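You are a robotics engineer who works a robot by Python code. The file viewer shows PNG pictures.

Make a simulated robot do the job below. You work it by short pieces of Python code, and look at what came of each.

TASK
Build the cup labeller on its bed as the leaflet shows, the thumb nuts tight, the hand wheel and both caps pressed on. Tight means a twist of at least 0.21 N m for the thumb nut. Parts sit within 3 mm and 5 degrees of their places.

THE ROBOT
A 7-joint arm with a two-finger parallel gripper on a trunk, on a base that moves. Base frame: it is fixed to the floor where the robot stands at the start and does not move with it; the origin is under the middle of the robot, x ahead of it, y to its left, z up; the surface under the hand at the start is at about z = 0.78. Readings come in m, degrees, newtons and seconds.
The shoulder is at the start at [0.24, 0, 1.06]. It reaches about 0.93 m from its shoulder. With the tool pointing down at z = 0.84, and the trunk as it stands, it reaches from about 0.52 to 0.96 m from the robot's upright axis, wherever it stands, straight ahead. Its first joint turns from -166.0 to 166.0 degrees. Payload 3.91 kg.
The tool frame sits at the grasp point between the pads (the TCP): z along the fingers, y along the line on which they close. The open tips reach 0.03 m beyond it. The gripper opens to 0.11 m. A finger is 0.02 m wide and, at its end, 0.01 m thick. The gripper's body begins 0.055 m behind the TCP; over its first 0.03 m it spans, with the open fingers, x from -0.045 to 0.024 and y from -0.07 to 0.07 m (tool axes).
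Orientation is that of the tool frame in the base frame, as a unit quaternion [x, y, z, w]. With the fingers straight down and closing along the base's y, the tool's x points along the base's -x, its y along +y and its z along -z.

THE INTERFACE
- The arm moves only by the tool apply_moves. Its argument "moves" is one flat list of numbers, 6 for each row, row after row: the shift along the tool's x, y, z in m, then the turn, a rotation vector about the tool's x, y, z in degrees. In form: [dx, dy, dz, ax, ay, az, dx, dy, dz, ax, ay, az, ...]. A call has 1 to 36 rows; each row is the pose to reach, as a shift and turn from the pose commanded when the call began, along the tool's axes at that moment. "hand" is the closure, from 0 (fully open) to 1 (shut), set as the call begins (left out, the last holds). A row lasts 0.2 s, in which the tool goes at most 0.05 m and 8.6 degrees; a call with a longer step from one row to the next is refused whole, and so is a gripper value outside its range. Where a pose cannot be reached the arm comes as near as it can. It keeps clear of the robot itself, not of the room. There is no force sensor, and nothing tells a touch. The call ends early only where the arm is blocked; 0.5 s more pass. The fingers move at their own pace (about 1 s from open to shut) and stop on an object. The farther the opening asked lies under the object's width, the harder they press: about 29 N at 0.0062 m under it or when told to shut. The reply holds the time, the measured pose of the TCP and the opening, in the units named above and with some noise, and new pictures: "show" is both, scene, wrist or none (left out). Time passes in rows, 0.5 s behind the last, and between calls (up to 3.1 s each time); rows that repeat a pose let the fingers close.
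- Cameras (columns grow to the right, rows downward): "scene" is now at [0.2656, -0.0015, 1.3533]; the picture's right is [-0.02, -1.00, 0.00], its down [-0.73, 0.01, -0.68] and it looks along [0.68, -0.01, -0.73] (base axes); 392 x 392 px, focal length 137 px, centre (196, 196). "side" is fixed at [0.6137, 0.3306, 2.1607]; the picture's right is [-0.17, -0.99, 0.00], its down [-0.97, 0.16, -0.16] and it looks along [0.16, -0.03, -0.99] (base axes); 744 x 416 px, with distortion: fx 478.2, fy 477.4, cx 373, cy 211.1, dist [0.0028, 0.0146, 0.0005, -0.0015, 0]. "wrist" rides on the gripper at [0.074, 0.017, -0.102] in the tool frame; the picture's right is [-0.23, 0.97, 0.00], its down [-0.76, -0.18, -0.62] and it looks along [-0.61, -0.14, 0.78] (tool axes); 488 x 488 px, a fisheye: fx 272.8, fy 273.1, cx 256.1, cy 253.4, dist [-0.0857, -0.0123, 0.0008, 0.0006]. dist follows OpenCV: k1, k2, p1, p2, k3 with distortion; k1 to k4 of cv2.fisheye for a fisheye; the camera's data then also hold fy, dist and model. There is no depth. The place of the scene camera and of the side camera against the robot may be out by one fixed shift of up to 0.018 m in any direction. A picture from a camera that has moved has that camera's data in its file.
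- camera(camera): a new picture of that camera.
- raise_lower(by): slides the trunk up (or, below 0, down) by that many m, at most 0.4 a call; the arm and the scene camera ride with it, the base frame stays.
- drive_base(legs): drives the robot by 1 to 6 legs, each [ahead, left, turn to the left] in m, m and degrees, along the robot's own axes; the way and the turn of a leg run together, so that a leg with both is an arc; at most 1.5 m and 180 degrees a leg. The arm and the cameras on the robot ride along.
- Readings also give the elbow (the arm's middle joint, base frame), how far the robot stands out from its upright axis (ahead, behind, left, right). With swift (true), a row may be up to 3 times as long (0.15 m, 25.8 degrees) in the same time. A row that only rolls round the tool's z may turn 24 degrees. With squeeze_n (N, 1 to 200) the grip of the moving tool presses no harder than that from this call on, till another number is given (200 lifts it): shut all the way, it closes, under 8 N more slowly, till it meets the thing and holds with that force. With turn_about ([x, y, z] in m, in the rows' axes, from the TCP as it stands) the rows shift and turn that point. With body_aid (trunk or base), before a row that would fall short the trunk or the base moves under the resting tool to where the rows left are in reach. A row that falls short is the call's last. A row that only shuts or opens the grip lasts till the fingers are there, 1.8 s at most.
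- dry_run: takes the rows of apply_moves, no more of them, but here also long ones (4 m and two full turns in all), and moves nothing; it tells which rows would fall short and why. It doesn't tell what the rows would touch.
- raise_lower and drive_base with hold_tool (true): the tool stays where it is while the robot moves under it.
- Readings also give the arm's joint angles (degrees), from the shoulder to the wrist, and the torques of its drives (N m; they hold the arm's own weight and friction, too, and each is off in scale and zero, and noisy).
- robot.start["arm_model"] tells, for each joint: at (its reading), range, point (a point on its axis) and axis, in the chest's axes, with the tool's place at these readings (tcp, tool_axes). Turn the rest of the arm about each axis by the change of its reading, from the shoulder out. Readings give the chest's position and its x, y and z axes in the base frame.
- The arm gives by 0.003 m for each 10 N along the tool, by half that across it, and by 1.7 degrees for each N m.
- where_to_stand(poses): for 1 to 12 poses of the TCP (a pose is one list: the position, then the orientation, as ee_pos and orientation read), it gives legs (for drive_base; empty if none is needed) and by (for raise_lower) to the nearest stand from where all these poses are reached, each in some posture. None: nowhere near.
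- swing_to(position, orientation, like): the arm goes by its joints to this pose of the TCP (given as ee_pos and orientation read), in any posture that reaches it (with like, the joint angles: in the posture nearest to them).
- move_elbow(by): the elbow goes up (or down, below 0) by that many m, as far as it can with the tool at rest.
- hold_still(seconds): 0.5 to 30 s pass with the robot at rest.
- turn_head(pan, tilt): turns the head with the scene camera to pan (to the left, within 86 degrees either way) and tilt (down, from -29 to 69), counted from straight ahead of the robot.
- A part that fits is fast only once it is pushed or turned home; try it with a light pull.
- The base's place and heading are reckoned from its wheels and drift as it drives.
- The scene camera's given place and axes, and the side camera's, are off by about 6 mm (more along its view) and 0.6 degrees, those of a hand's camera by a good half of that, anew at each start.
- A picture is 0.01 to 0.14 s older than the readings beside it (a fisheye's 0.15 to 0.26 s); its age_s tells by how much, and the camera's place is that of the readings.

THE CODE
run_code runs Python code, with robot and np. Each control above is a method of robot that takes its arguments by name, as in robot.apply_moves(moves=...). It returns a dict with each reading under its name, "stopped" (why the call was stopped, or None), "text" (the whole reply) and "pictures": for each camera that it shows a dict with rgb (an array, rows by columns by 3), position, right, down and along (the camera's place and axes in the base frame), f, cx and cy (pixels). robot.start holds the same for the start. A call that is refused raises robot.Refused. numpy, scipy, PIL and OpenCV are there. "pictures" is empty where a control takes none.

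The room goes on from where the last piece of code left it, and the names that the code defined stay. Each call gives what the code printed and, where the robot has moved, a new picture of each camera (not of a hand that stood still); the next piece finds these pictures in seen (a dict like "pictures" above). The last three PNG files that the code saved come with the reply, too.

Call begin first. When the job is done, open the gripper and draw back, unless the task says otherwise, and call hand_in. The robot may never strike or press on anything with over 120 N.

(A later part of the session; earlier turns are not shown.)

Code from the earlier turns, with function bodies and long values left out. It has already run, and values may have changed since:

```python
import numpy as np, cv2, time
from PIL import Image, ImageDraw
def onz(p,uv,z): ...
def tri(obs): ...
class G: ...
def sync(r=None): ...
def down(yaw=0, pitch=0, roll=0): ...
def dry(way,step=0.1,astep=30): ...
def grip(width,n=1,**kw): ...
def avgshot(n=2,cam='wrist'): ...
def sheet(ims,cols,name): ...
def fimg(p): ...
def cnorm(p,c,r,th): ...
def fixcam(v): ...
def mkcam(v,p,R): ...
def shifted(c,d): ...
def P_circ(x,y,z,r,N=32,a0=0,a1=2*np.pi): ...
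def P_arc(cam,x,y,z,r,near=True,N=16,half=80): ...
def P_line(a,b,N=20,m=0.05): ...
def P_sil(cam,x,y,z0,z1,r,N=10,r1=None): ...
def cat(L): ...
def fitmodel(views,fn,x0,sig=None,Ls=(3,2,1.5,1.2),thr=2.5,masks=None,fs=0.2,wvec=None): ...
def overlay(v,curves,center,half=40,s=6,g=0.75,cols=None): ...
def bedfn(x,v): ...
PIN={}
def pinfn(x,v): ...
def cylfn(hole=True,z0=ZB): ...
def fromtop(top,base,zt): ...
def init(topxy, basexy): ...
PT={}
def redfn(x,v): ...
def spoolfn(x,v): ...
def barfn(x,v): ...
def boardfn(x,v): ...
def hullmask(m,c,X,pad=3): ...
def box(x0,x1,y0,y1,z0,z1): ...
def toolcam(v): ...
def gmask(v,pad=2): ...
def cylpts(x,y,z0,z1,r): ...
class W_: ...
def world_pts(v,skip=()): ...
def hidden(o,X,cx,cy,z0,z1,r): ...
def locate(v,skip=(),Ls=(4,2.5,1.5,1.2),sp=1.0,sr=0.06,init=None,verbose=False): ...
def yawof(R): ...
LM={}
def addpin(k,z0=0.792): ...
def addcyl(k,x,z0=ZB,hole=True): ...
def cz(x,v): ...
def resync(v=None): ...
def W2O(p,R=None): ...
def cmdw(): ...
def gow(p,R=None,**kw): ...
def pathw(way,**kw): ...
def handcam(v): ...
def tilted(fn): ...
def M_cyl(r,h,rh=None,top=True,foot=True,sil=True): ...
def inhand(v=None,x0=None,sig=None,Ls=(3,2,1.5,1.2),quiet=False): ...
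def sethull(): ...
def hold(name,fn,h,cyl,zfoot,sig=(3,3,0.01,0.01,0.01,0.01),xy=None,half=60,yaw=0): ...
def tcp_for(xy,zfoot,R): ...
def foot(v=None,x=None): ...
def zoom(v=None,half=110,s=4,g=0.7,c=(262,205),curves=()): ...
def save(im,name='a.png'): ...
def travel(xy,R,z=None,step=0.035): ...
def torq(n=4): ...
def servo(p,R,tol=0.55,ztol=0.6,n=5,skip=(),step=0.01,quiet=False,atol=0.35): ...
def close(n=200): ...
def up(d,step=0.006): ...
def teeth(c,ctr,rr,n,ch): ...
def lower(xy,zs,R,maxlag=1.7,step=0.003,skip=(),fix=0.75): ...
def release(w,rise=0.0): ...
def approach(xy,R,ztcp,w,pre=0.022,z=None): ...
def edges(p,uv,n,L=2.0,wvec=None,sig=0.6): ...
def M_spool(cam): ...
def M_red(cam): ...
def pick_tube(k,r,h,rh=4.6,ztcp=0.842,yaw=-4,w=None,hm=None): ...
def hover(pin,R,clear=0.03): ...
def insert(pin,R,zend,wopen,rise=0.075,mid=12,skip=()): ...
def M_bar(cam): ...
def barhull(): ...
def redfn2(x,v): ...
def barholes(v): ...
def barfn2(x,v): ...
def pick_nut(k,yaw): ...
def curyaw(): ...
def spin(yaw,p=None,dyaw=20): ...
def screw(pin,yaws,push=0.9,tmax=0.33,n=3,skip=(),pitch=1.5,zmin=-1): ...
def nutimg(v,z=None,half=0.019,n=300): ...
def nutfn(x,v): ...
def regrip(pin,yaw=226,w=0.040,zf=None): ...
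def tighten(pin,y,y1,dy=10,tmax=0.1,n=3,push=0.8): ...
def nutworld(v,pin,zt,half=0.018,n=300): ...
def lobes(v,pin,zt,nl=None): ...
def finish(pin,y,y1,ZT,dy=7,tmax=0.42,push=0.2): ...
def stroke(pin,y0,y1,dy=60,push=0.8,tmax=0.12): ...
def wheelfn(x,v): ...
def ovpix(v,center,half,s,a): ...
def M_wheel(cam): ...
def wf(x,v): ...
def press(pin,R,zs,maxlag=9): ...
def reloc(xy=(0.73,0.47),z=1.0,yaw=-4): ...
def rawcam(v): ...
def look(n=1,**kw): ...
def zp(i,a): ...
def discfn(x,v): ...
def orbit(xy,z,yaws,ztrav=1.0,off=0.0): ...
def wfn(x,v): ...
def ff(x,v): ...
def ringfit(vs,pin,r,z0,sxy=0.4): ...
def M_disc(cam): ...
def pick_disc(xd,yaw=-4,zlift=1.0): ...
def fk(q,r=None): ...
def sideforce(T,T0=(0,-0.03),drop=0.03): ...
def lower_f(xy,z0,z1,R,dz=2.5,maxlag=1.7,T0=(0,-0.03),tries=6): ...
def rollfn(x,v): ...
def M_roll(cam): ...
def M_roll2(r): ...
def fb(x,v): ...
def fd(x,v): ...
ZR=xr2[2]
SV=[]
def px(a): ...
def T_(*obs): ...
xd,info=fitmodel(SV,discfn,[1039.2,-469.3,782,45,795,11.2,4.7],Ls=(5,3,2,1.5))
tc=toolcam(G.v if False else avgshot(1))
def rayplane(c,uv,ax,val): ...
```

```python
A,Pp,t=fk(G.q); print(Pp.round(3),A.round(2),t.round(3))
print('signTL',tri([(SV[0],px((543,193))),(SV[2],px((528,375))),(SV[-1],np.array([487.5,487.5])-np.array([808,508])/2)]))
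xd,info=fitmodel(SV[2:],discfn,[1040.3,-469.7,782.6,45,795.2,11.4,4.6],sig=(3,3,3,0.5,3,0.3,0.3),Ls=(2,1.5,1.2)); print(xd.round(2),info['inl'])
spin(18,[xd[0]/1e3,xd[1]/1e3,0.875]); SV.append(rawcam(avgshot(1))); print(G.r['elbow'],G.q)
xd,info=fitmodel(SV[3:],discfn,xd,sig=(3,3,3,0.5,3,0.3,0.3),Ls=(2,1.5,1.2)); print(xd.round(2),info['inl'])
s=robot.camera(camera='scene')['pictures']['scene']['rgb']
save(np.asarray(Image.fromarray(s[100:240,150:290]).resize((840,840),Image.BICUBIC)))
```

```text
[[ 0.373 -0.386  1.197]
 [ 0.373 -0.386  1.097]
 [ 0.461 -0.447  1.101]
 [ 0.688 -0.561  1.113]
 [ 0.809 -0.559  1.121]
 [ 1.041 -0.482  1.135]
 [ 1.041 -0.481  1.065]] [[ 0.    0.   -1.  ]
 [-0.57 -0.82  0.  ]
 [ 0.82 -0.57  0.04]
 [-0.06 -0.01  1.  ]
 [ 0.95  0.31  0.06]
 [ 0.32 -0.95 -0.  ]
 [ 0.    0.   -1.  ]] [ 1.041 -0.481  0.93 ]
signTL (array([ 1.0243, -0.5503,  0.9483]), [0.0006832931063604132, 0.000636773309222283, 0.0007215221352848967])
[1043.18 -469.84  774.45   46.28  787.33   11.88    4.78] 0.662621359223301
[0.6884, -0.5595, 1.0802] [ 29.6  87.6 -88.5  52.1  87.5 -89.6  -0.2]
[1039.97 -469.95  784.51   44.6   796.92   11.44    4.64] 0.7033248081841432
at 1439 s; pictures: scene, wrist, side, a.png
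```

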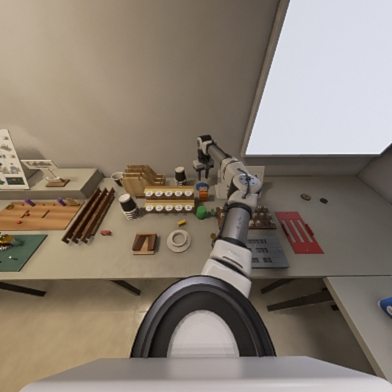

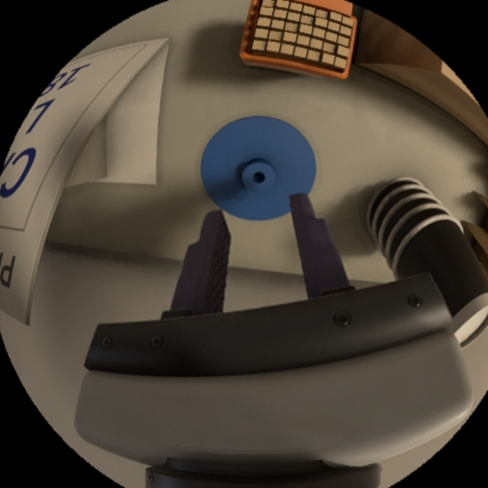

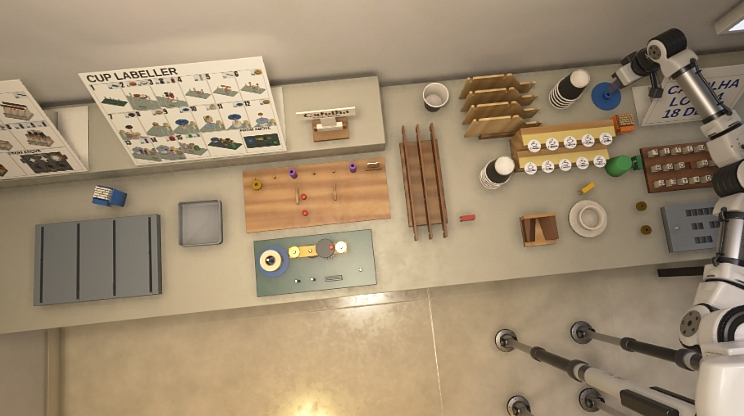

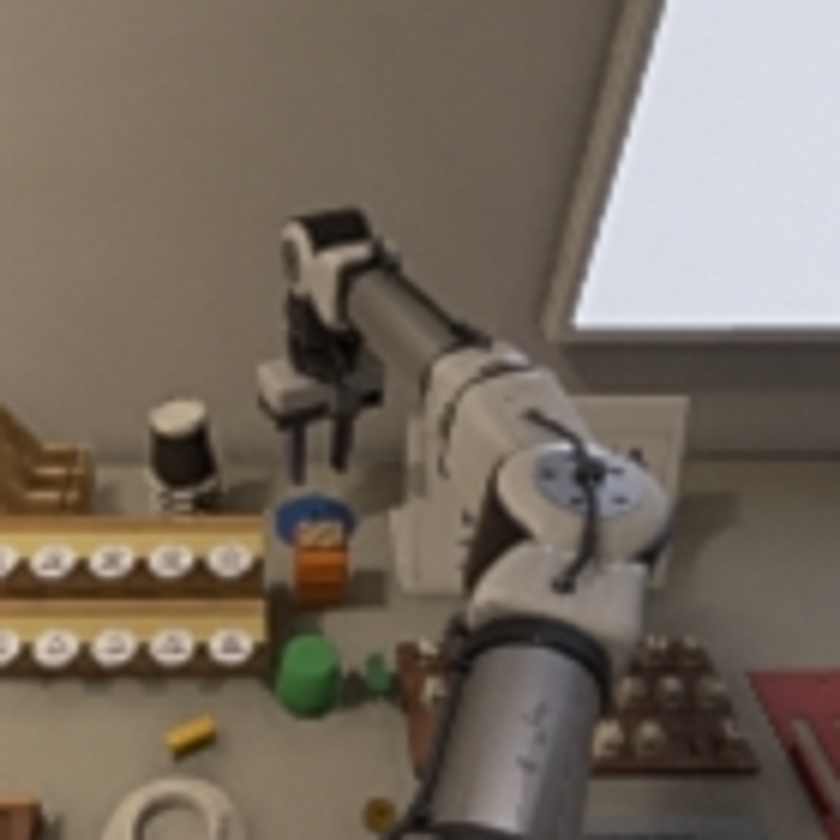

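```python
for vs in (SV[-1:],SV[-2:-1],SV):
    x,info=fitmodel(vs,tilted(M_disc),[1040.3,-469.8,780.5,0,0,0],sig=(3,3,3,0.01,0.01,0.01)); print(x.round(2),info['inl'])
x,info=fitmodel(SV[-1:],tilted(M_disc),[1040.3,-469.8,780.5,0,0,0],sig=(3,3,0.3,0.01,0.01,0.01)); print(x.round(2),info['inl'])
xd2=x.copy()
LM['disc']=dict(fn=lambda v,x=xd2:tilted(M_disc)(x,v))
R=down(18)
v=servo([x[0]/1e3,x[1]/1e3,(x[2]+58)/1e3],R,step=0.012,tol=0.8,ztol=1); print(v['fit']['x'].round(2),G.r['joint torques'],G.r['elbow'])
save(overlay(v,[tilted(M_disc)(xd2,v)],(262,205),half=200,s=2.5))
```

```text
[1041.41 -469.37  778.95   -0.      0.     -0.  ] 0.7307692307692307
[1041.42 -470.16  778.08   -0.      0.     -0.  ] 0.8849557522123894
[1041.31 -469.72  778.68    0.      0.     -0.  ] 0.6375838926174496
[1041.41 -469.37  778.97   -0.      0.     -0.  ] 0.7307692307692307
servo it 1 err [-0.49  0.3  -0.24] ang [ 0.17 -0.05  0.29] inl 0.75 n 83 sd [0.16 0.12 0.38]
[ 0.63 -0.34 -0.91 -0.   -0.   -0.  ] [0.04, 21.98, 7.34, 0.04, 0.05, -0.08, -0.03] [0.6863, -0.5588, 1.0687]
at 1442 s; pictures: scene, wrist, side, a.png
```

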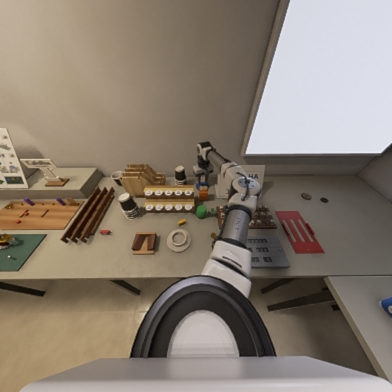

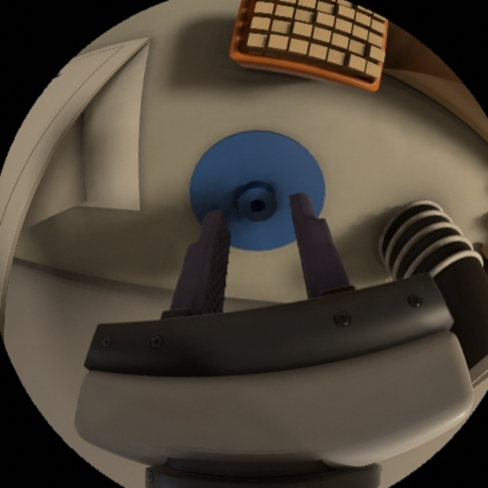

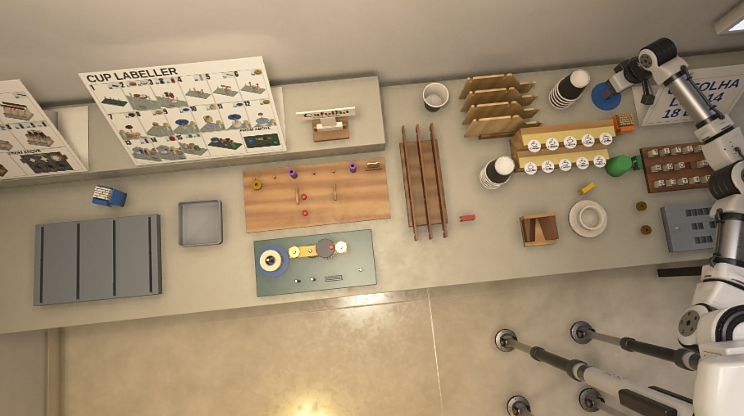

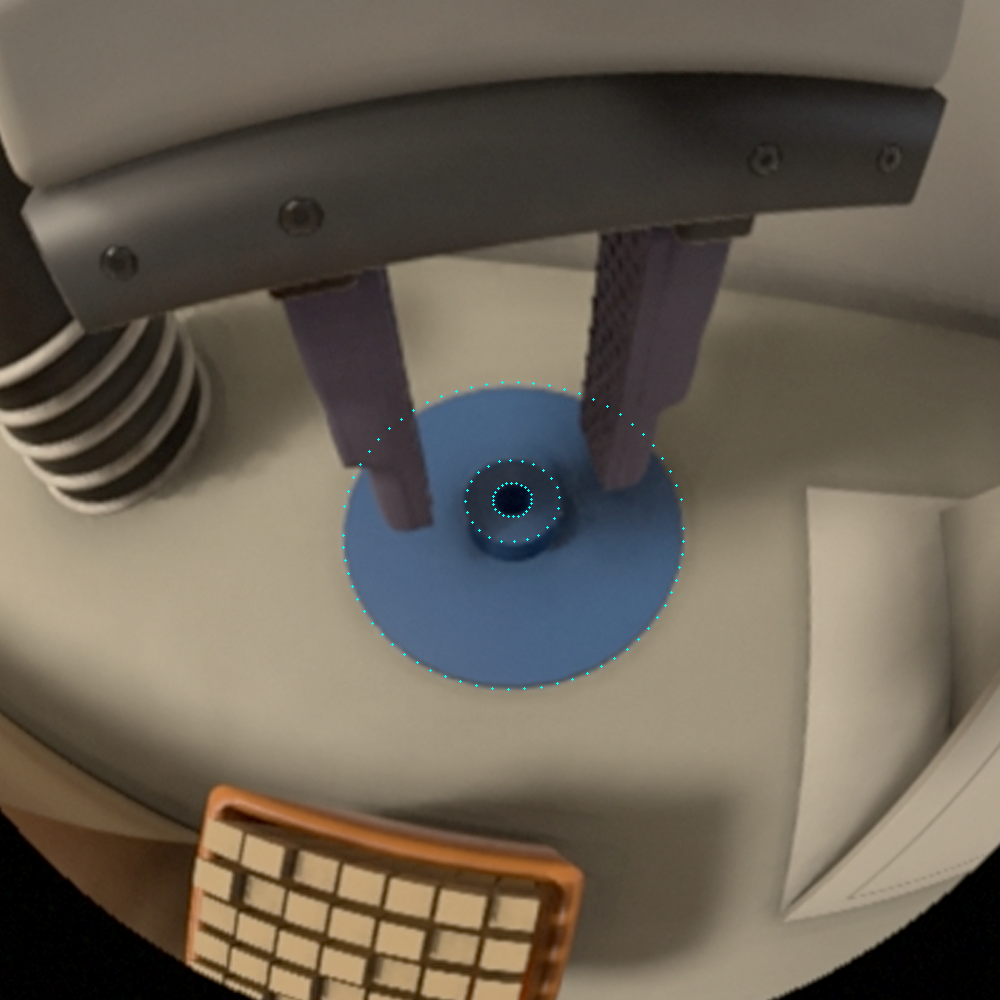

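```python
zt=xd2[2]
v=servo([xd2[0]/1e3,xd2[1]/1e3,(zt+35)/1e3],R,step=0.006); print(v['fit']['x'].round(2),G.r['joint torques'])
close(200); look(verbose=True); del LM['disc']
hold('disc',M_disc,8,[(0,3,46),(0,14,12)],zt,xy=xd2[:2],sig=(1,0.3,0.1,0.3,0.6,0.01),half=115); xe=G.held['x'].copy()
x1,im1=inhand()
up(0.02); p=cmdw()[0]; gow([p[0],p[1],1.04],None,step=0.02); look(verbose=True); x2,im2=inhand()
sheet([im1,im2],2,'a.png')
```

```text
servo it 1 err [-0.28 -0.4  -0.35] ang [ 0.24 -0.03  0.31] inl 0.71 n 80 sd [0.13 0.1  0.3 ]
[ 0.71 -0.26 -1.16 -0.    0.   -0.  ] [0.12, 21.72, 7.11, 0.32, 0.01, -0.05, -0.01]
closed w 0.0225 []
loc [1041.37 -469.51  814.  ] corr [-0.15 -0.52 -1.35 -0.    0.   -0.  ] n 72 / 86 inl 0.71 sd [0.14 0.11 0.32]
expected in hand [ -0.05   0.01 -35.03]
inhand [ -0.16   0.01 -35.4   -0.02   1.41  -0.  ] n 82 inl 0.68 w 0.0225
no landmarks; reading [1039.5 -469.8 1039.8]
inhand [ -0.14   0.11 -35.04  -0.01   1.82  -0.  ] n 72 inl 0.47 w 0.0225
at 1451 s; pictures: scene, wrist, side, a.png
```

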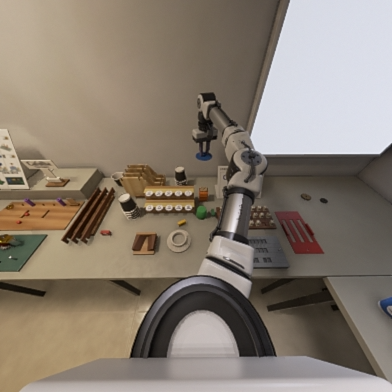

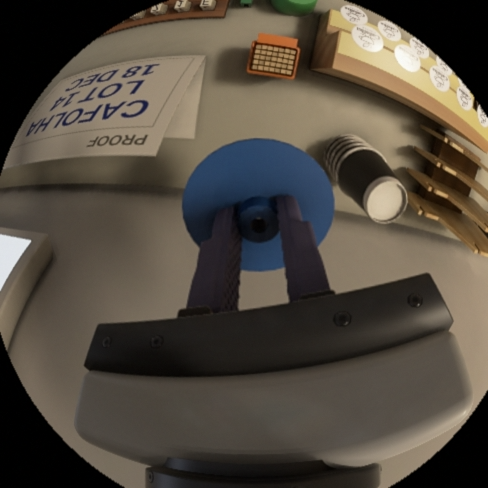

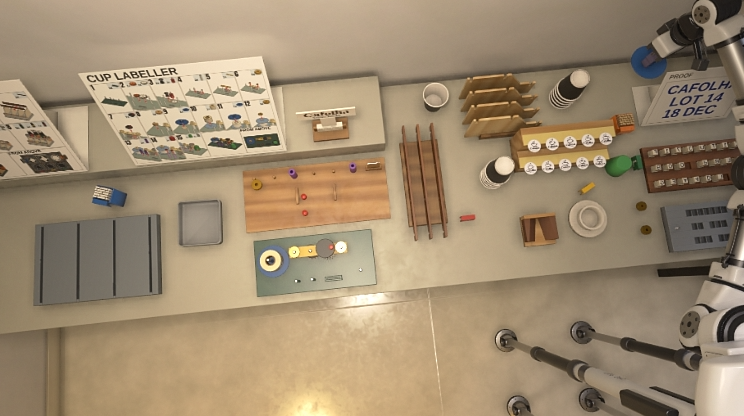

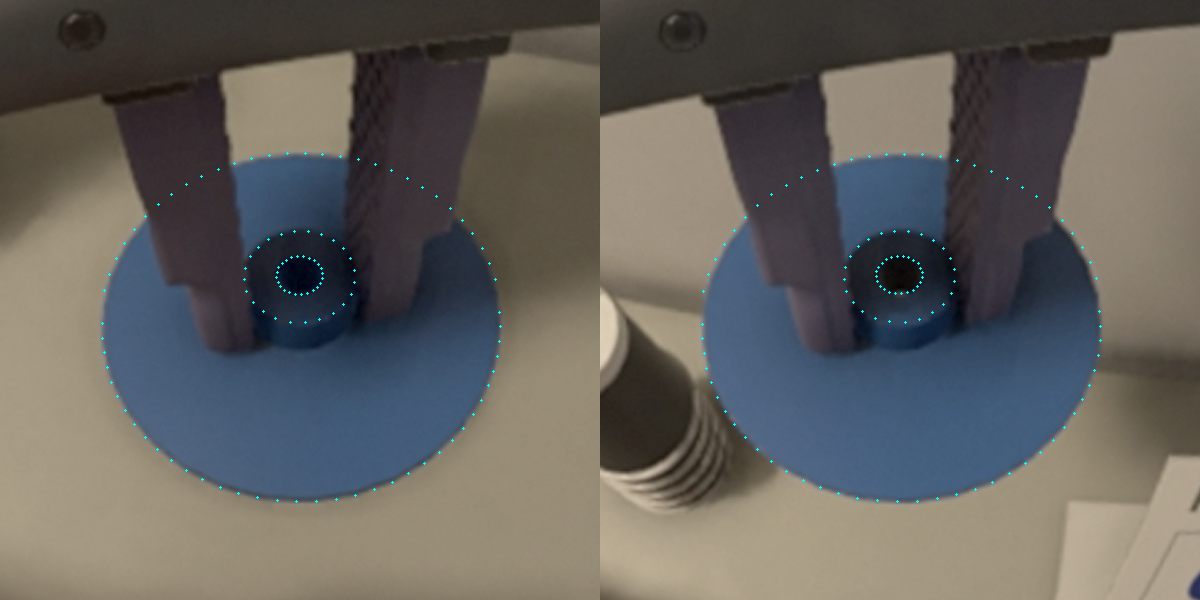

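```python
spin(-4,[0.72,-0.41,1.05])
r=robot.drive_base(legs=[[-0.09,0.85,0]]); print(r['stopped'],r['text'][:900]); sync(r)
q=reloc(xy=(0.76,0.50),z=1.02)
x2,im2=inhand()
save(zoom(half=244,s=2,c=(244,244)))
```

```text
None t: 1460.8
ee_pos: [0.6924, 0.449, 1.0501]
orientation: [0.044, 0.999, 0.0, 0.001]
width: 0.0225
joint angles: [67.9, 103.5, -68.9, 127.5, 113.6, -97.7, 63.6]
joint torques: [0.66, 11.12, 7.56, -2.9, 0.0, 0.0, -0.08]
elbow: [0.4781, 0.1623, 1.193]
trunk travel left (down, up): [-0.611, 0.072]
robot x, y, heading: [0.1103, 0.5101, -5.4]
stands out: [0.635, 0.34, 0.34, 0.376]
chest position: [0.2477, 0.4948, 1.0959]
chest axes: [[0.9958, -0.0914, 0.0001], [0.0914, 0.9958, 0.0003], [-0.0002, -0.0003, 1.0]]
head pan, tilt: [-0.1, 47.0]
loc [ 763.57  499.16 1018.25] corr [ 4.66  0.97 -0.3  -0.03  0.03  0.71] n 353 / 379 inl 0.86 sd [0.26 0.27 0.2 ]
odometry yaw off 0.96 shift at tool [ 1.4 10.3 -0.3]
inhand [  0.35  -0.06 -35.03   0.02   2.85  -0.  ] n 70 inl 0.71 w 0.0225
at 1463 s; pictures: scene, wrist, side, a.png
```

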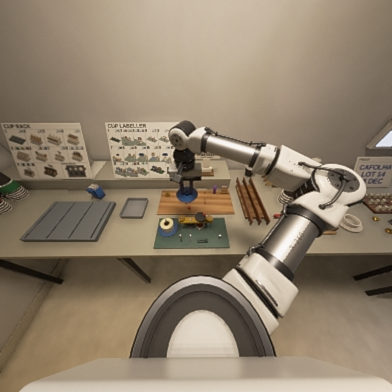

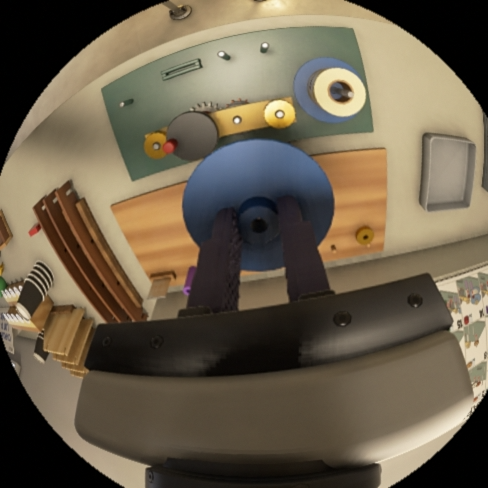

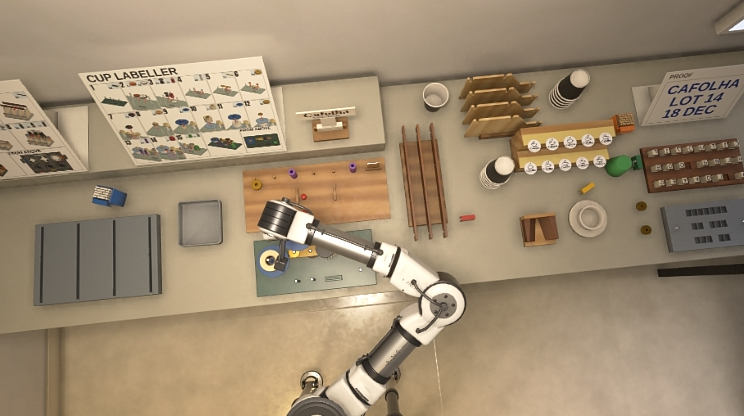

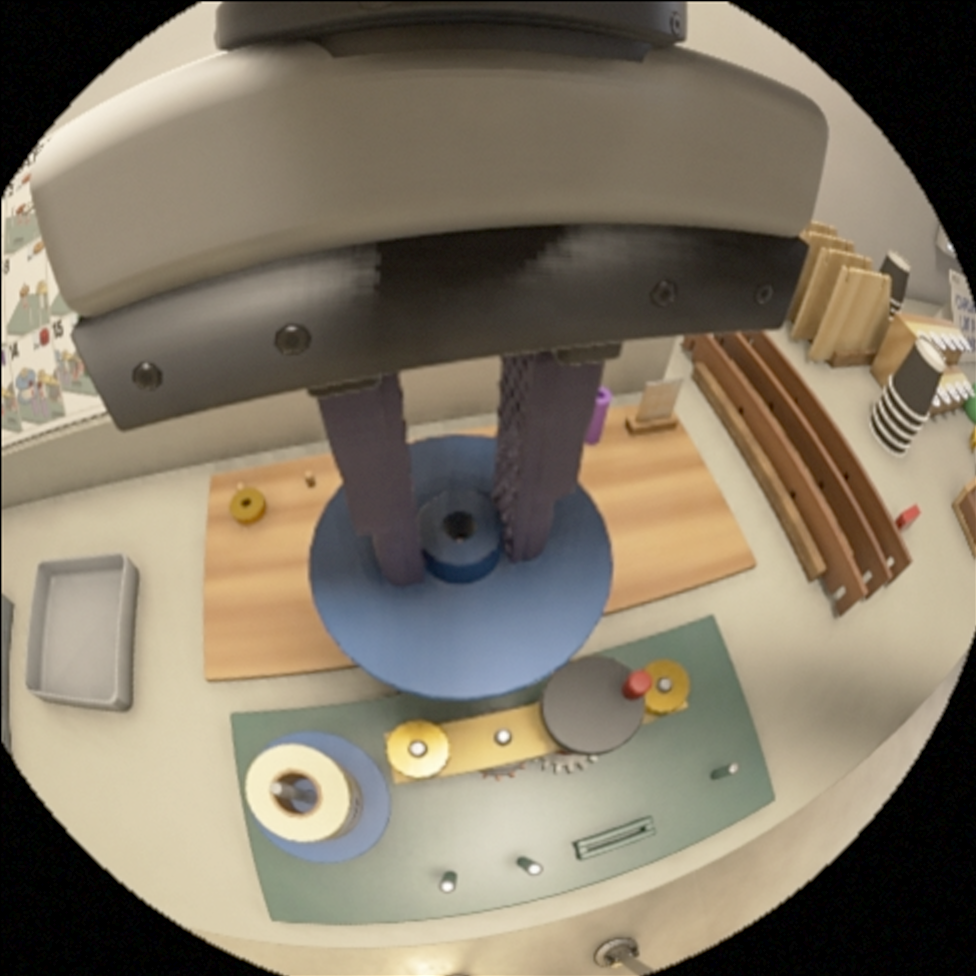

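```python
pin=PIN['reel']; R=down(-4)
G.held['x']=np.array([0,0,-35.05,0,0,0.]); sethull()
spin(-4,[pin[0]/1e3,pin[1]/1e3,0.97])
x,im=hover(pin,R)
print(foot(),PIN['p1'],list(LM))
sheet([im,zoom(half=200,s=1.5)],2,'a.png')
```

```text
servo it 1 err [ 0.17  0.41 -0.39] ang [ 0.07 -0.12 -0.14] inl 0.91 n 199 sd [0.17 0.25 0.34]
inhand [  0.77   0.15 -35.64   0.06   2.39   0.  ] n 76 inl 0.74 w 0.0225
[720.7922 602.0228 896.9751] [730.5336 530.6034 864.4592   3.9657   2.8769] ['bed', 'board', 'pin_reel', 'pin_p1', 'pin_p2', 'pin_p4', 'pin_f1', 'pin_f2', 'pin_cone', 'pu1', 'pu2', 'nut1', 'cap1', 'cap2', 'og', 'wg', 'spool', 'red', 'spacer1', 'spacer2', 'bar', 'nutA', 'nutB', 'wheel2', 'washer', 'disc1', 'roll']
at 1468 s; pictures: scene, wrist, side, a.png
```

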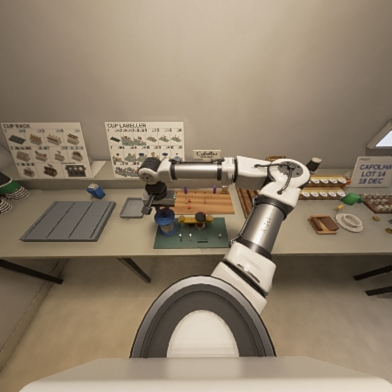

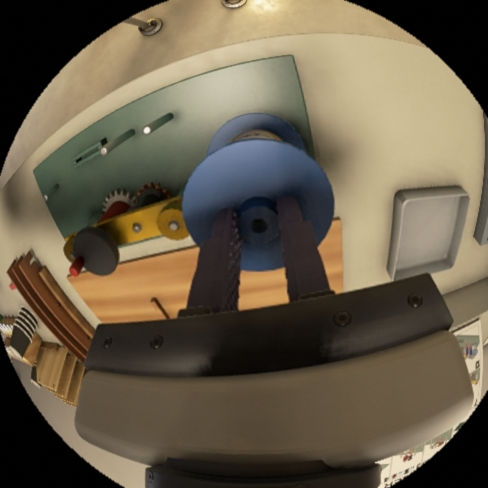

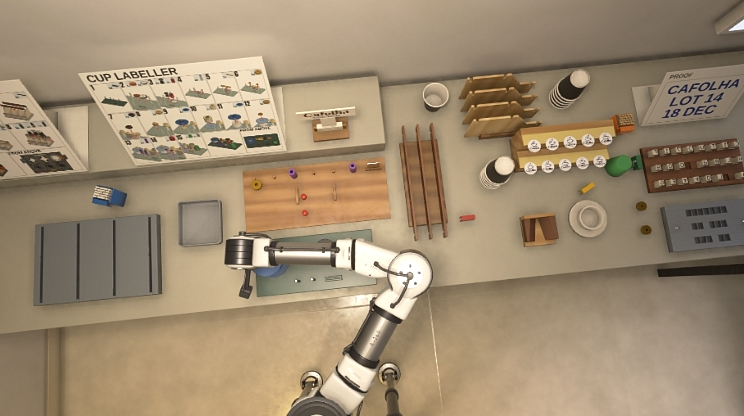

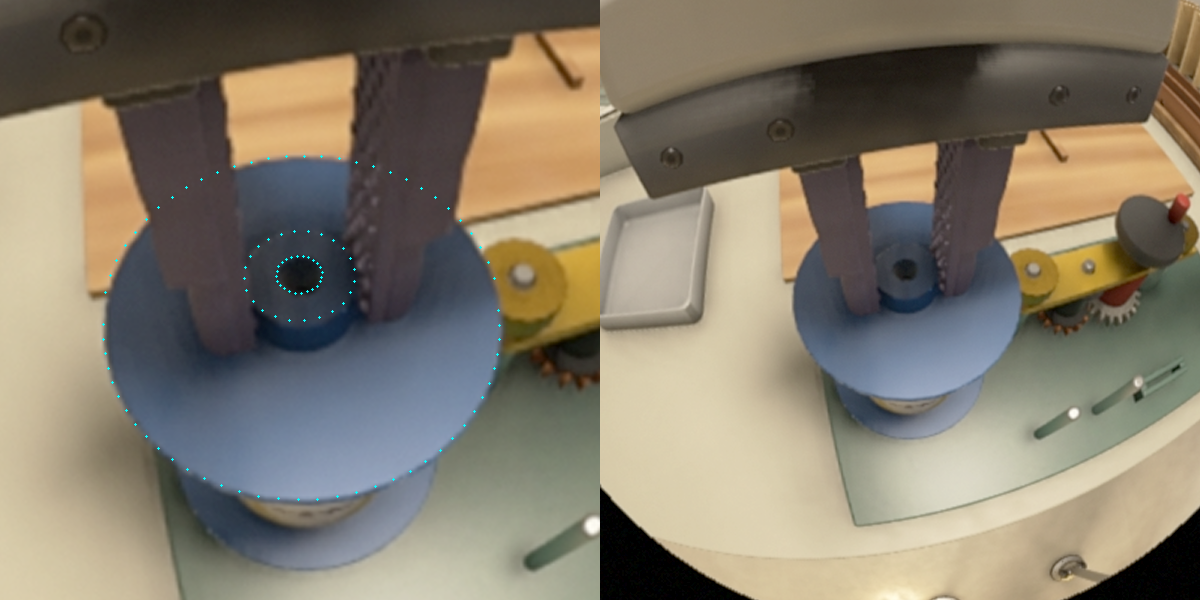

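```python
G.held['x']=np.array([0.1,0,-35.05,0,0,0.]); sethull()
t=tcp_for(pin[:2],pin[2]+3,R); servo(t,R,step=0.006); T=torq(4); print(T)
ok,xy=lower_f(pin[:2]+[0.05,-0.05],pin[2]+1,ZR+0.3,R,dz=2.5,T0=tuple(T[4:6]))
print(ok,foot()); x,im=inhand()
sheet([im,zoom(half=200,s=1.5)],2,'a.png')
```

```text
servo it 0 err [-0.29  0.25  0.25] ang [ 0.16 -0.17 -0.17] inl 0.88 n 194 sd [0.15 0.23 0.31]
[ 0.2625 12.8375  8.335  -1.17   -0.0225 -0.0125 -0.0425]
z 875.4 aim [720.59 601.52] err [-0.28  0.13 -0.24] F [0.2 0.1] inl 0.84
z 872.9 aim [720.59 601.52] err [-0.16  0.33 -0.14] F [ 0.3 -0.1] inl 0.84
z 870.4 aim [720.59 601.52] err [ 0.01  0.45 -0.92] F [0.1 0. ] inl 0.83
z 867.9 aim [720.59 601.52] err [ 0.09  0.21 -0.07] F [-0.  0.] inl 0.83
z 865.4 aim [720.59 601.52] err [0.16 0.21 0.21] F [0.1 0.1] inl 0.81
z 862.9 aim [720.59 601.52] err [ 0.02  0.52 -0.56] F [ 0.  -0.1] inl 0.87
z 860.4 aim [720.59 601.52] err [ 0.18  0.4  -0.11] F [0.  0.2] inl 0.83
z 857.9 aim [720.59 601.52] err [ 0.15  0.16 -0.04] F [-0.1  0.1] inl 0.84
z 855.4 aim [720.59 601.52] err [ 0.27  0.16 -0.01] F [ 0.1 -0.1] inl 0.81
z 852.9 aim [720.59 601.52] err [0.13 0.14 0.21] F [ 0.2 -0.1] inl 0.84
z 850.4 aim [720.59 601.52] err [0.14 0.18 0.44] F [ 0.  -0.1] inl 0.84
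z 847.9 aim [720.59 601.52] err [ 0.16  0.44 -0.42] F [ 0.2 -0. ] inl 0.86
z 845.4 aim [720.59 601.52] err [0.21 0.11 0.47] F [ 0.2 -0. ] inl 0.81
z 842.9 aim [720.59 601.52] err [ 0.4  -0.13  1.11] F [ 0.2 -0.1] inl 0.83
z 842.8 aim [720.59 601.52] err [ 0.37 -0.13  1.13] F [ 0.1 -0.2] inl 0.86
True [721.1052 601.5074 843.9766]
inhand [  0.84   0.2  -36.01   0.28   1.88  -0.  ] n 75 inl 0.72 w 0.0225
at 1501 s; pictures: scene, wrist, side, a.png
```

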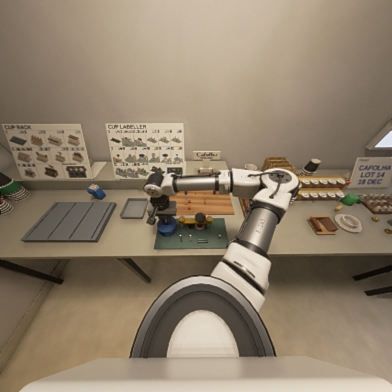

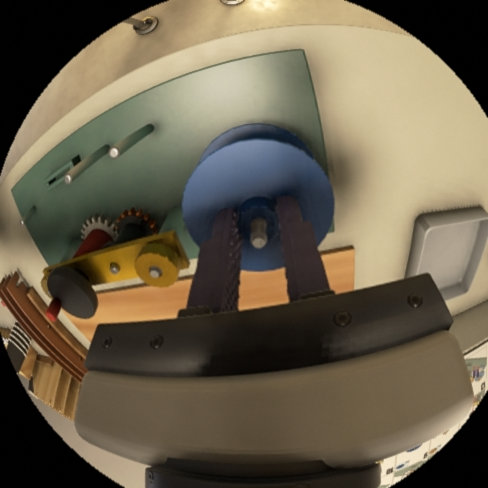

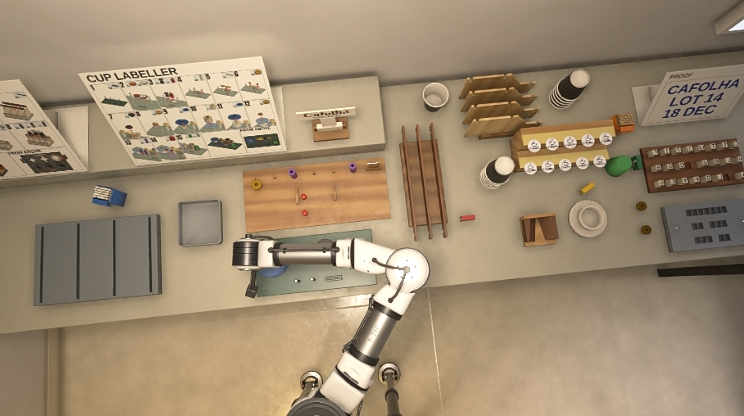

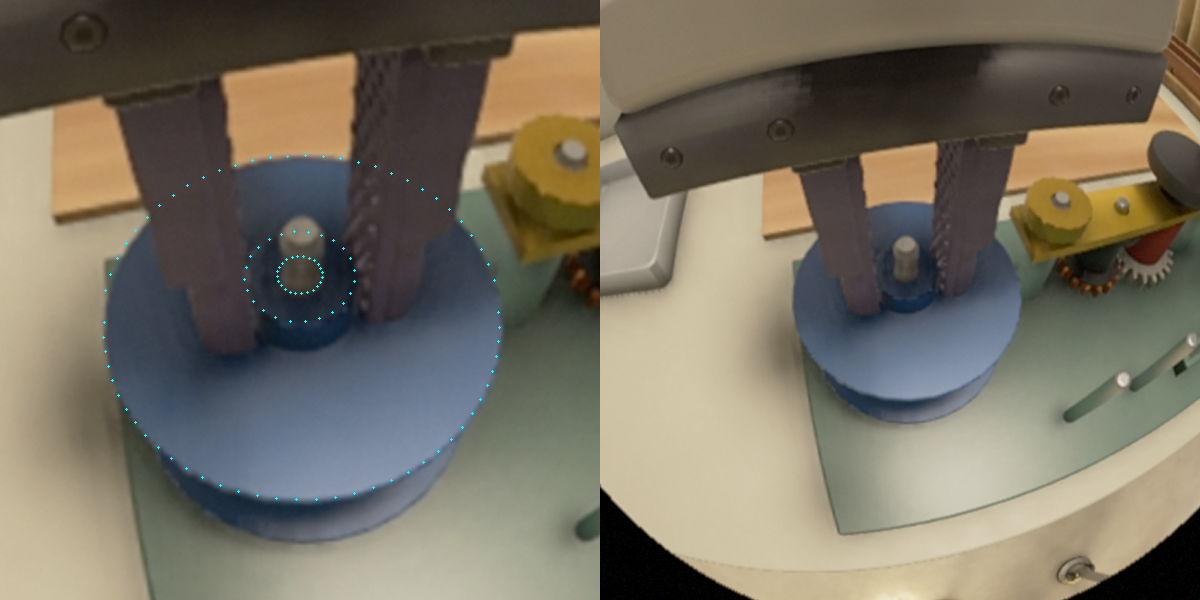

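```python
release(0.036); up(0.02); up(0.04,0.015)
LM['disc2']=dict(fn=lambda v:cat([P_circ(pin[0]/1e3,pin[1]/1e3,0.845,0.001,3)]),cyl=[(pin[0]/1e3,pin[1]/1e3,0.8425,0.846,0.046),(pin[0]/1e3,pin[1]/1e3,0.8425,0.857,0.012)])
grip(0.06)
VS=[look(verbose=True)]
for y,d in ((-64,0.02),(56,0.02),(116,0.03)):
    a=np.radians(y); spin(y,[pin[0]/1e3-d*np.cos(a),pin[1]/1e3-d*np.sin(a),0.94]); VS.append(look(verbose=True))
x,info=fitmodel(VS,tilted(M_disc),[pin[0],pin[1],ZR,0,0,0],sig=(1,1,3,1,1,0.01)); print(x.round(2),info['inl'])
xd,info=fitmodel(VS,discfn,[pin[0],pin[1],ZR+2,45.2,ZR+13.7,11.5,4.7],sig=(1,1,3,0.5,3,0.3,0.3)); print(xd.round(2),info['inl'])
sheet([overlay(v,[tilted(M_disc)(x,v)],np.r_[pin[:2],845]/1e3,half=100,s=3) for v in VS],2,'a.png')
```

```text
loc [720.81 602.82 937.35] corr [-0.07  0.54 -0.5   0.    0.    0.02] n 258 / 274 inl 0.86 sd [0.17 0.17 0.25]
loc [711.71 619.55 939.98] corr [-0.95 -0.49  0.41 -0.01  0.05 -0.  ] n 244 / 260 inl 0.74 sd [0.17 0.25 0.25]
loc [709.66 585.58 940.49] corr [ 0.92  0.51  0.55 -0.04  0.02  0.07] n 419 / 441 inl 0.87 sd [0.15 0.19 0.2 ]
loc [734.87 575.6  940.2 ] corr [-0.33  0.61 -0.65  0.01 -0.01  0.03] n 407 / 416 inl 0.84 sd [0.16 0.16 0.16]
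[721.23 601.48 842.53   0.06   0.59   0.  ] 0.5142857142857142
[721.15 601.57 846.06  44.73 858.53  11.9    3.92] 0.6221590909090909
at 1516 s; pictures: scene, wrist, side, a.png
```

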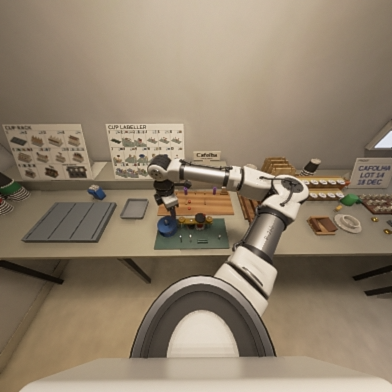

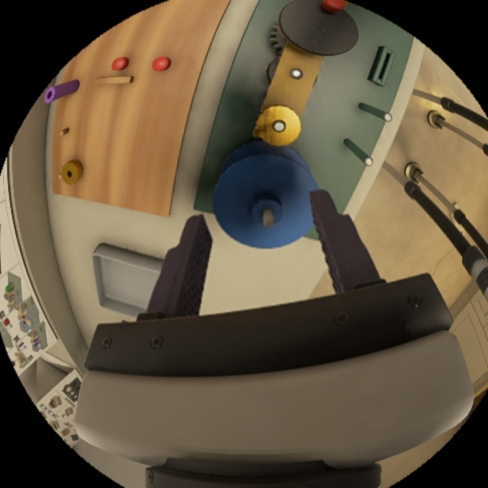

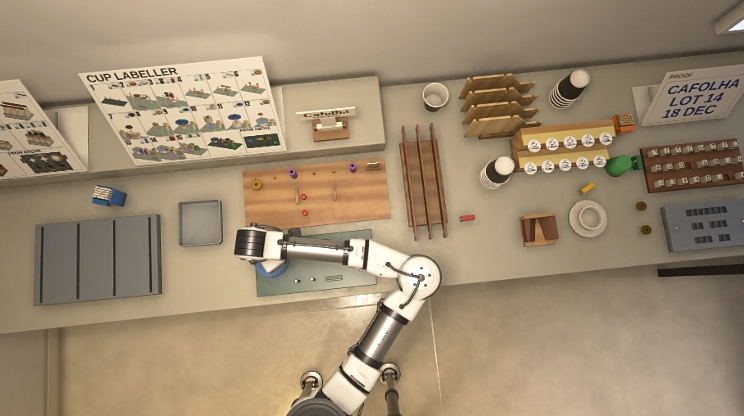

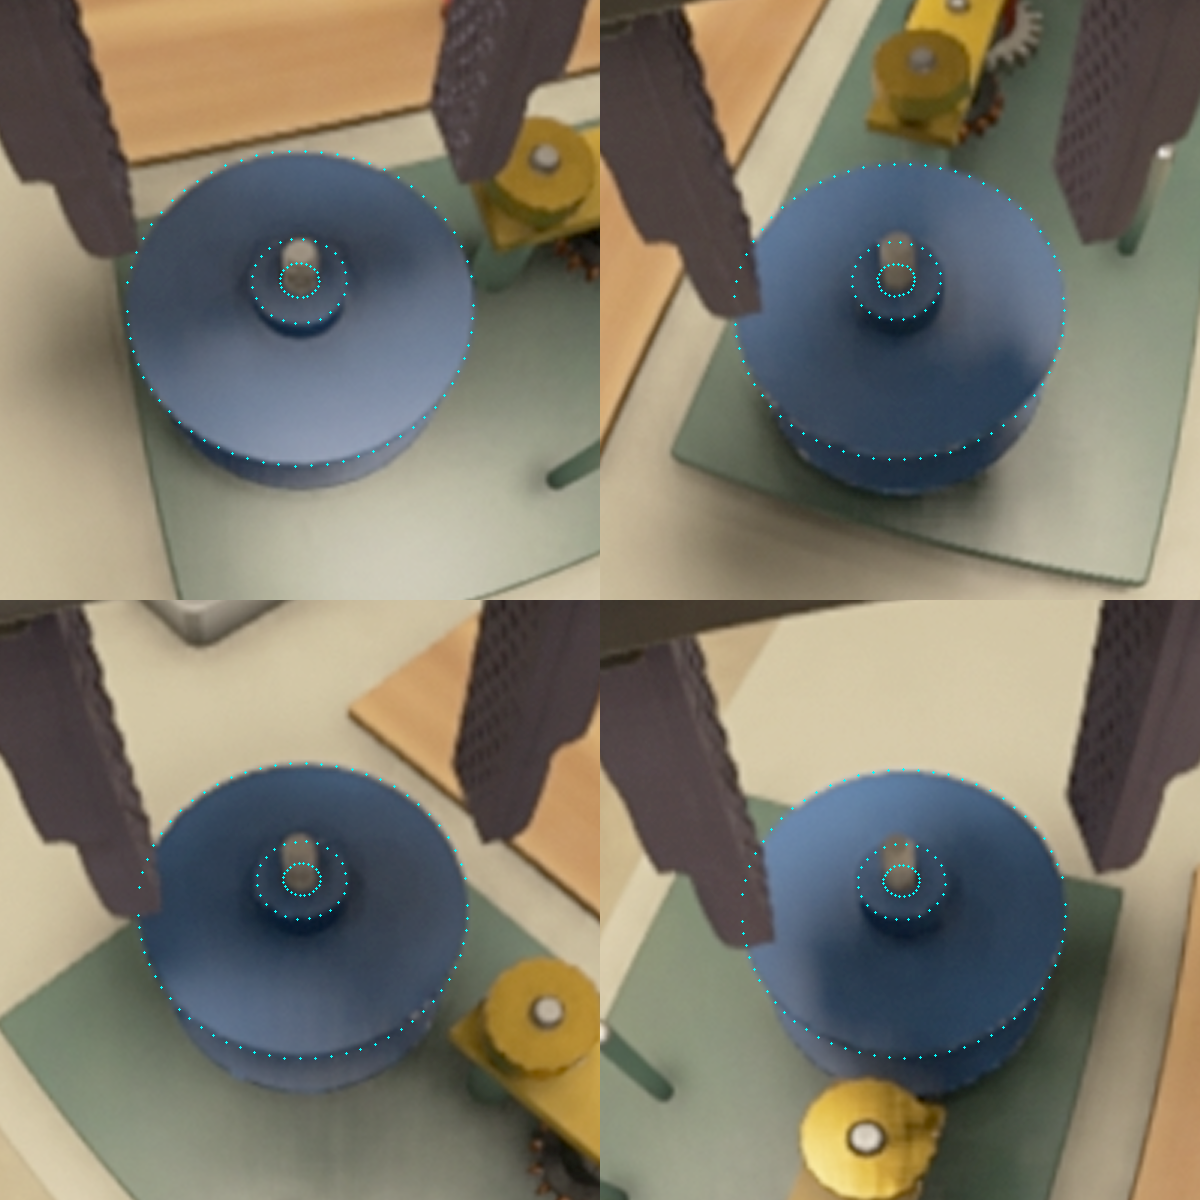

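```python
xD2=x.copy(); xD2[3:]=0
LM['disc2']=dict(fn=lambda v:cat([P_arc(v['position'],xD2[0]/1e3,xD2[1]/1e3,0.8455,0.045,False,24,85)]),cyl=[(pin[0]/1e3,pin[1]/1e3,0.8425,0.846,0.046),(pin[0]/1e3,pin[1]/1e3,0.8425,0.857,0.012)])
spin(-4,[0.80,0.60,0.96]); look(verbose=True); resync()
print(dry([W2O([0.9496,0.6186,0.95],down(-4)),W2O([0.9496,0.6186,0.8198],down(-4))]))
print(PT['nut1'],G.q)
```

```text
loc [799.98 600.43 960.66] corr [-0.2  -0.36 -0.31 -0.02  0.02 -0.06] n 502 / 522 inl 0.81 sd [0.19 0.18 0.2 ]
every row is in reach
[949.6206 618.6513 800.7676  15.1221   4.5644] [ 38.  100.  -87.8 110.4 100.3 -88.3  72.4]
at 1520 s; pictures: scene, wrist, side
```

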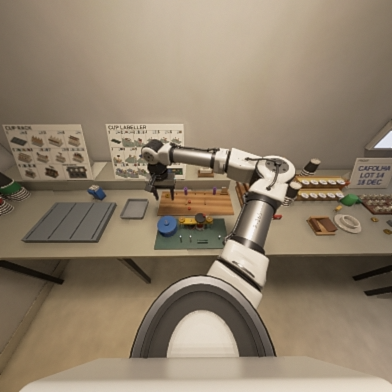

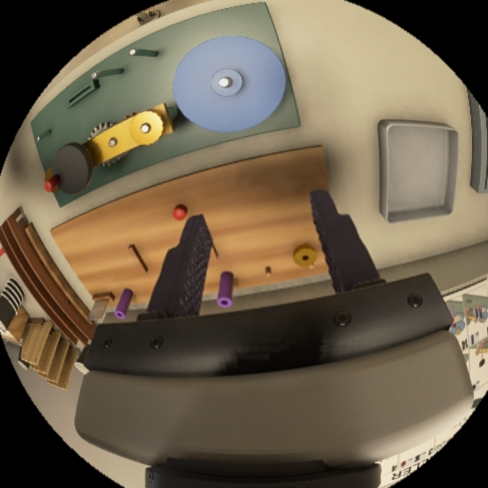

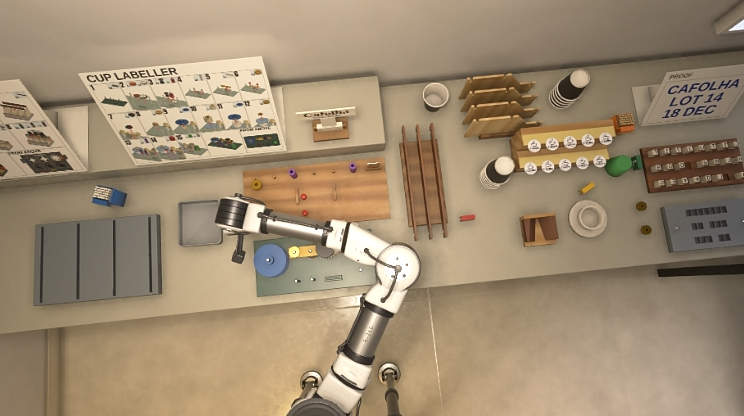

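```python
grip(0.041)
spin(-4,[0.88,0.62,0.97]); v1=look(verbose=True)
spin(-4,[0.9496,0.6186,0.93]); v2=look(verbose=True)
sheet([zoom(v,half=244,s=2,c=(244,244)) for v in (v1,v2)],2,'a.png')
```

```text
loc [878.63 620.9  968.69] corr [-0.51  0.64 -0.12  0.03  0.02  0.06] n 401 / 447 inl 0.70 sd [0.26 0.2  0.29]
loc [949.82 619.12 927.52] corr [-0.25 -0.49 -0.33 -0.02  0.02  0.08] n 381 / 440 inl 0.75 sd [0.2  0.15 0.22]
at 1524 s; pictures: scene, wrist, side, a.png
```

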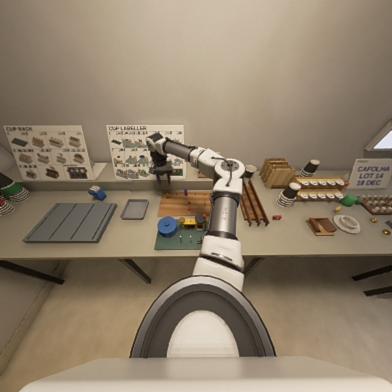

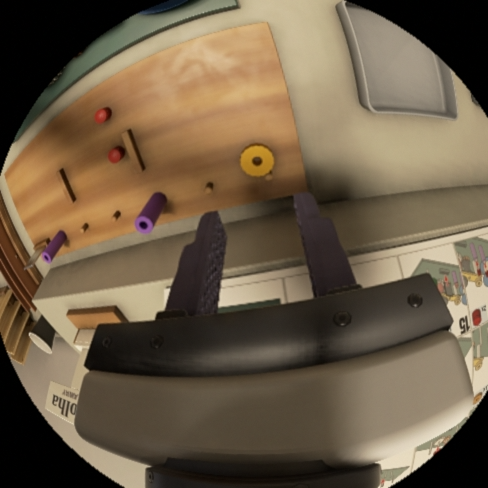

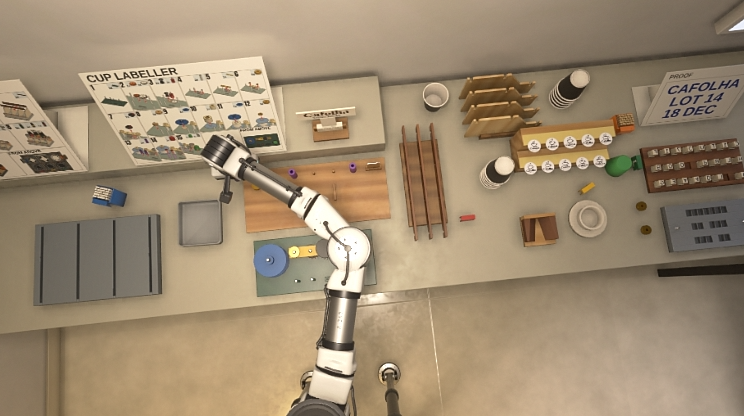

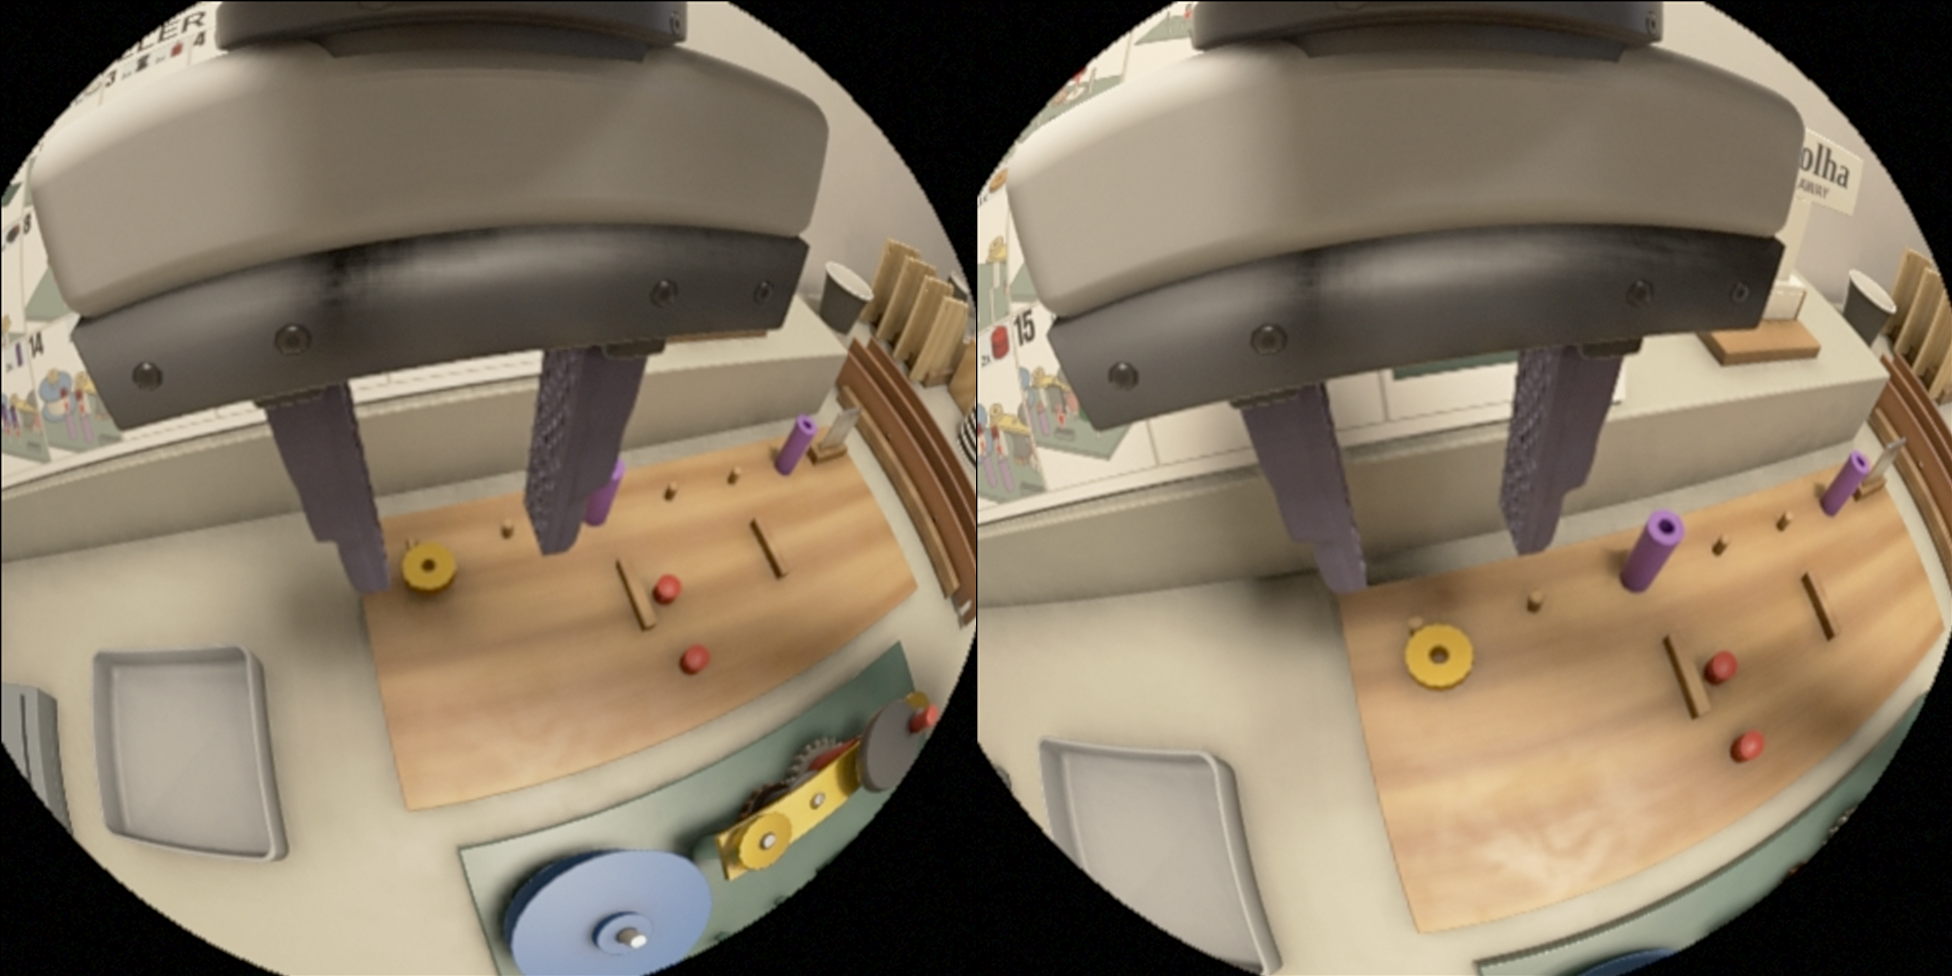

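```python
def rp(a,off=0): return np.array([487.5,487.5])-np.array([a[0]-off,a[1]])/2
print('shelf foot',onz(v2,rp((1200,585),976),0.78),onz(v1,rp((200,531)),0.78))
print('shelf corner top',tri([(v1,rp((849,352))),(v2,rp((1886,375),976))]))
print('peg',tri([(v1,rp((411,542))),(v2,rp((1415,622),976))]))
print('leaflet foot',onz(v2,rp((1200,462),976),0.85),onz(v2,rp((1200,462),976),0.84))
```

```text
shelf foot [1.0255 0.7316 0.78  ] [1.0262 0.7645 0.78  ]
shelf corner top (array([1.    , 0.2059, 0.8453]), [0.0008720692776206737, 0.0008720692776209739])
peg (array([0.9698, 0.623 , 0.7948]), [1.105687773415082e-05, 1.1056877734235941e-05])
leaflet foot [1.048  0.7036 0.85  ] [1.0577 0.7071 0.84  ]
at 1524 s; pictures: none, as the robot has not moved
```

```python
resync(); ims=pick_nut('nut1',-4); print(G.held['x']); sheet(ims,2,'a.png')
```

```text
servo it 1 err [0.74 0.17 0.29] ang [-0.24  0.13 -0.14] inl 0.72 n 351 sd [0.14 0.1  0.15]
servo it 2 err [ 0.11  0.26 -0.  ] ang [-0.16  0.09 -0.07] inl 0.74 n 257 sd [0.14 0.08 0.17]
closed w 0.0291 []
loc [950.09 619.94 819.5 ] corr [-0.07  0.45  1.03 -0.01  0.03  0.04] n 199 / 219 inl 0.80 sd [0.17 0.12 0.18]
expected in hand [ -0.3   -1.18 -32.31]
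inhand [ -0.64   0.01 -32.31   0.     1.93  -0.  ] n 48 inl 0.77 w 0.0291
loc [950.63 619.1  898.6 ] corr [-0.61 -0.44 -0.16  0.01  0.02  0.04] n 303 / 335 inl 0.74 sd [0.2  0.15 0.21]
inhand [ -0.5   -0.   -32.31   0.     2.06  -0.  ] n 48 inl 0.75 w 0.0291
[ -0.3029  -1.1834 -32.3068   0.       0.       0.    ]
at 1536 s; pictures: scene, wrist, side, a.png
```

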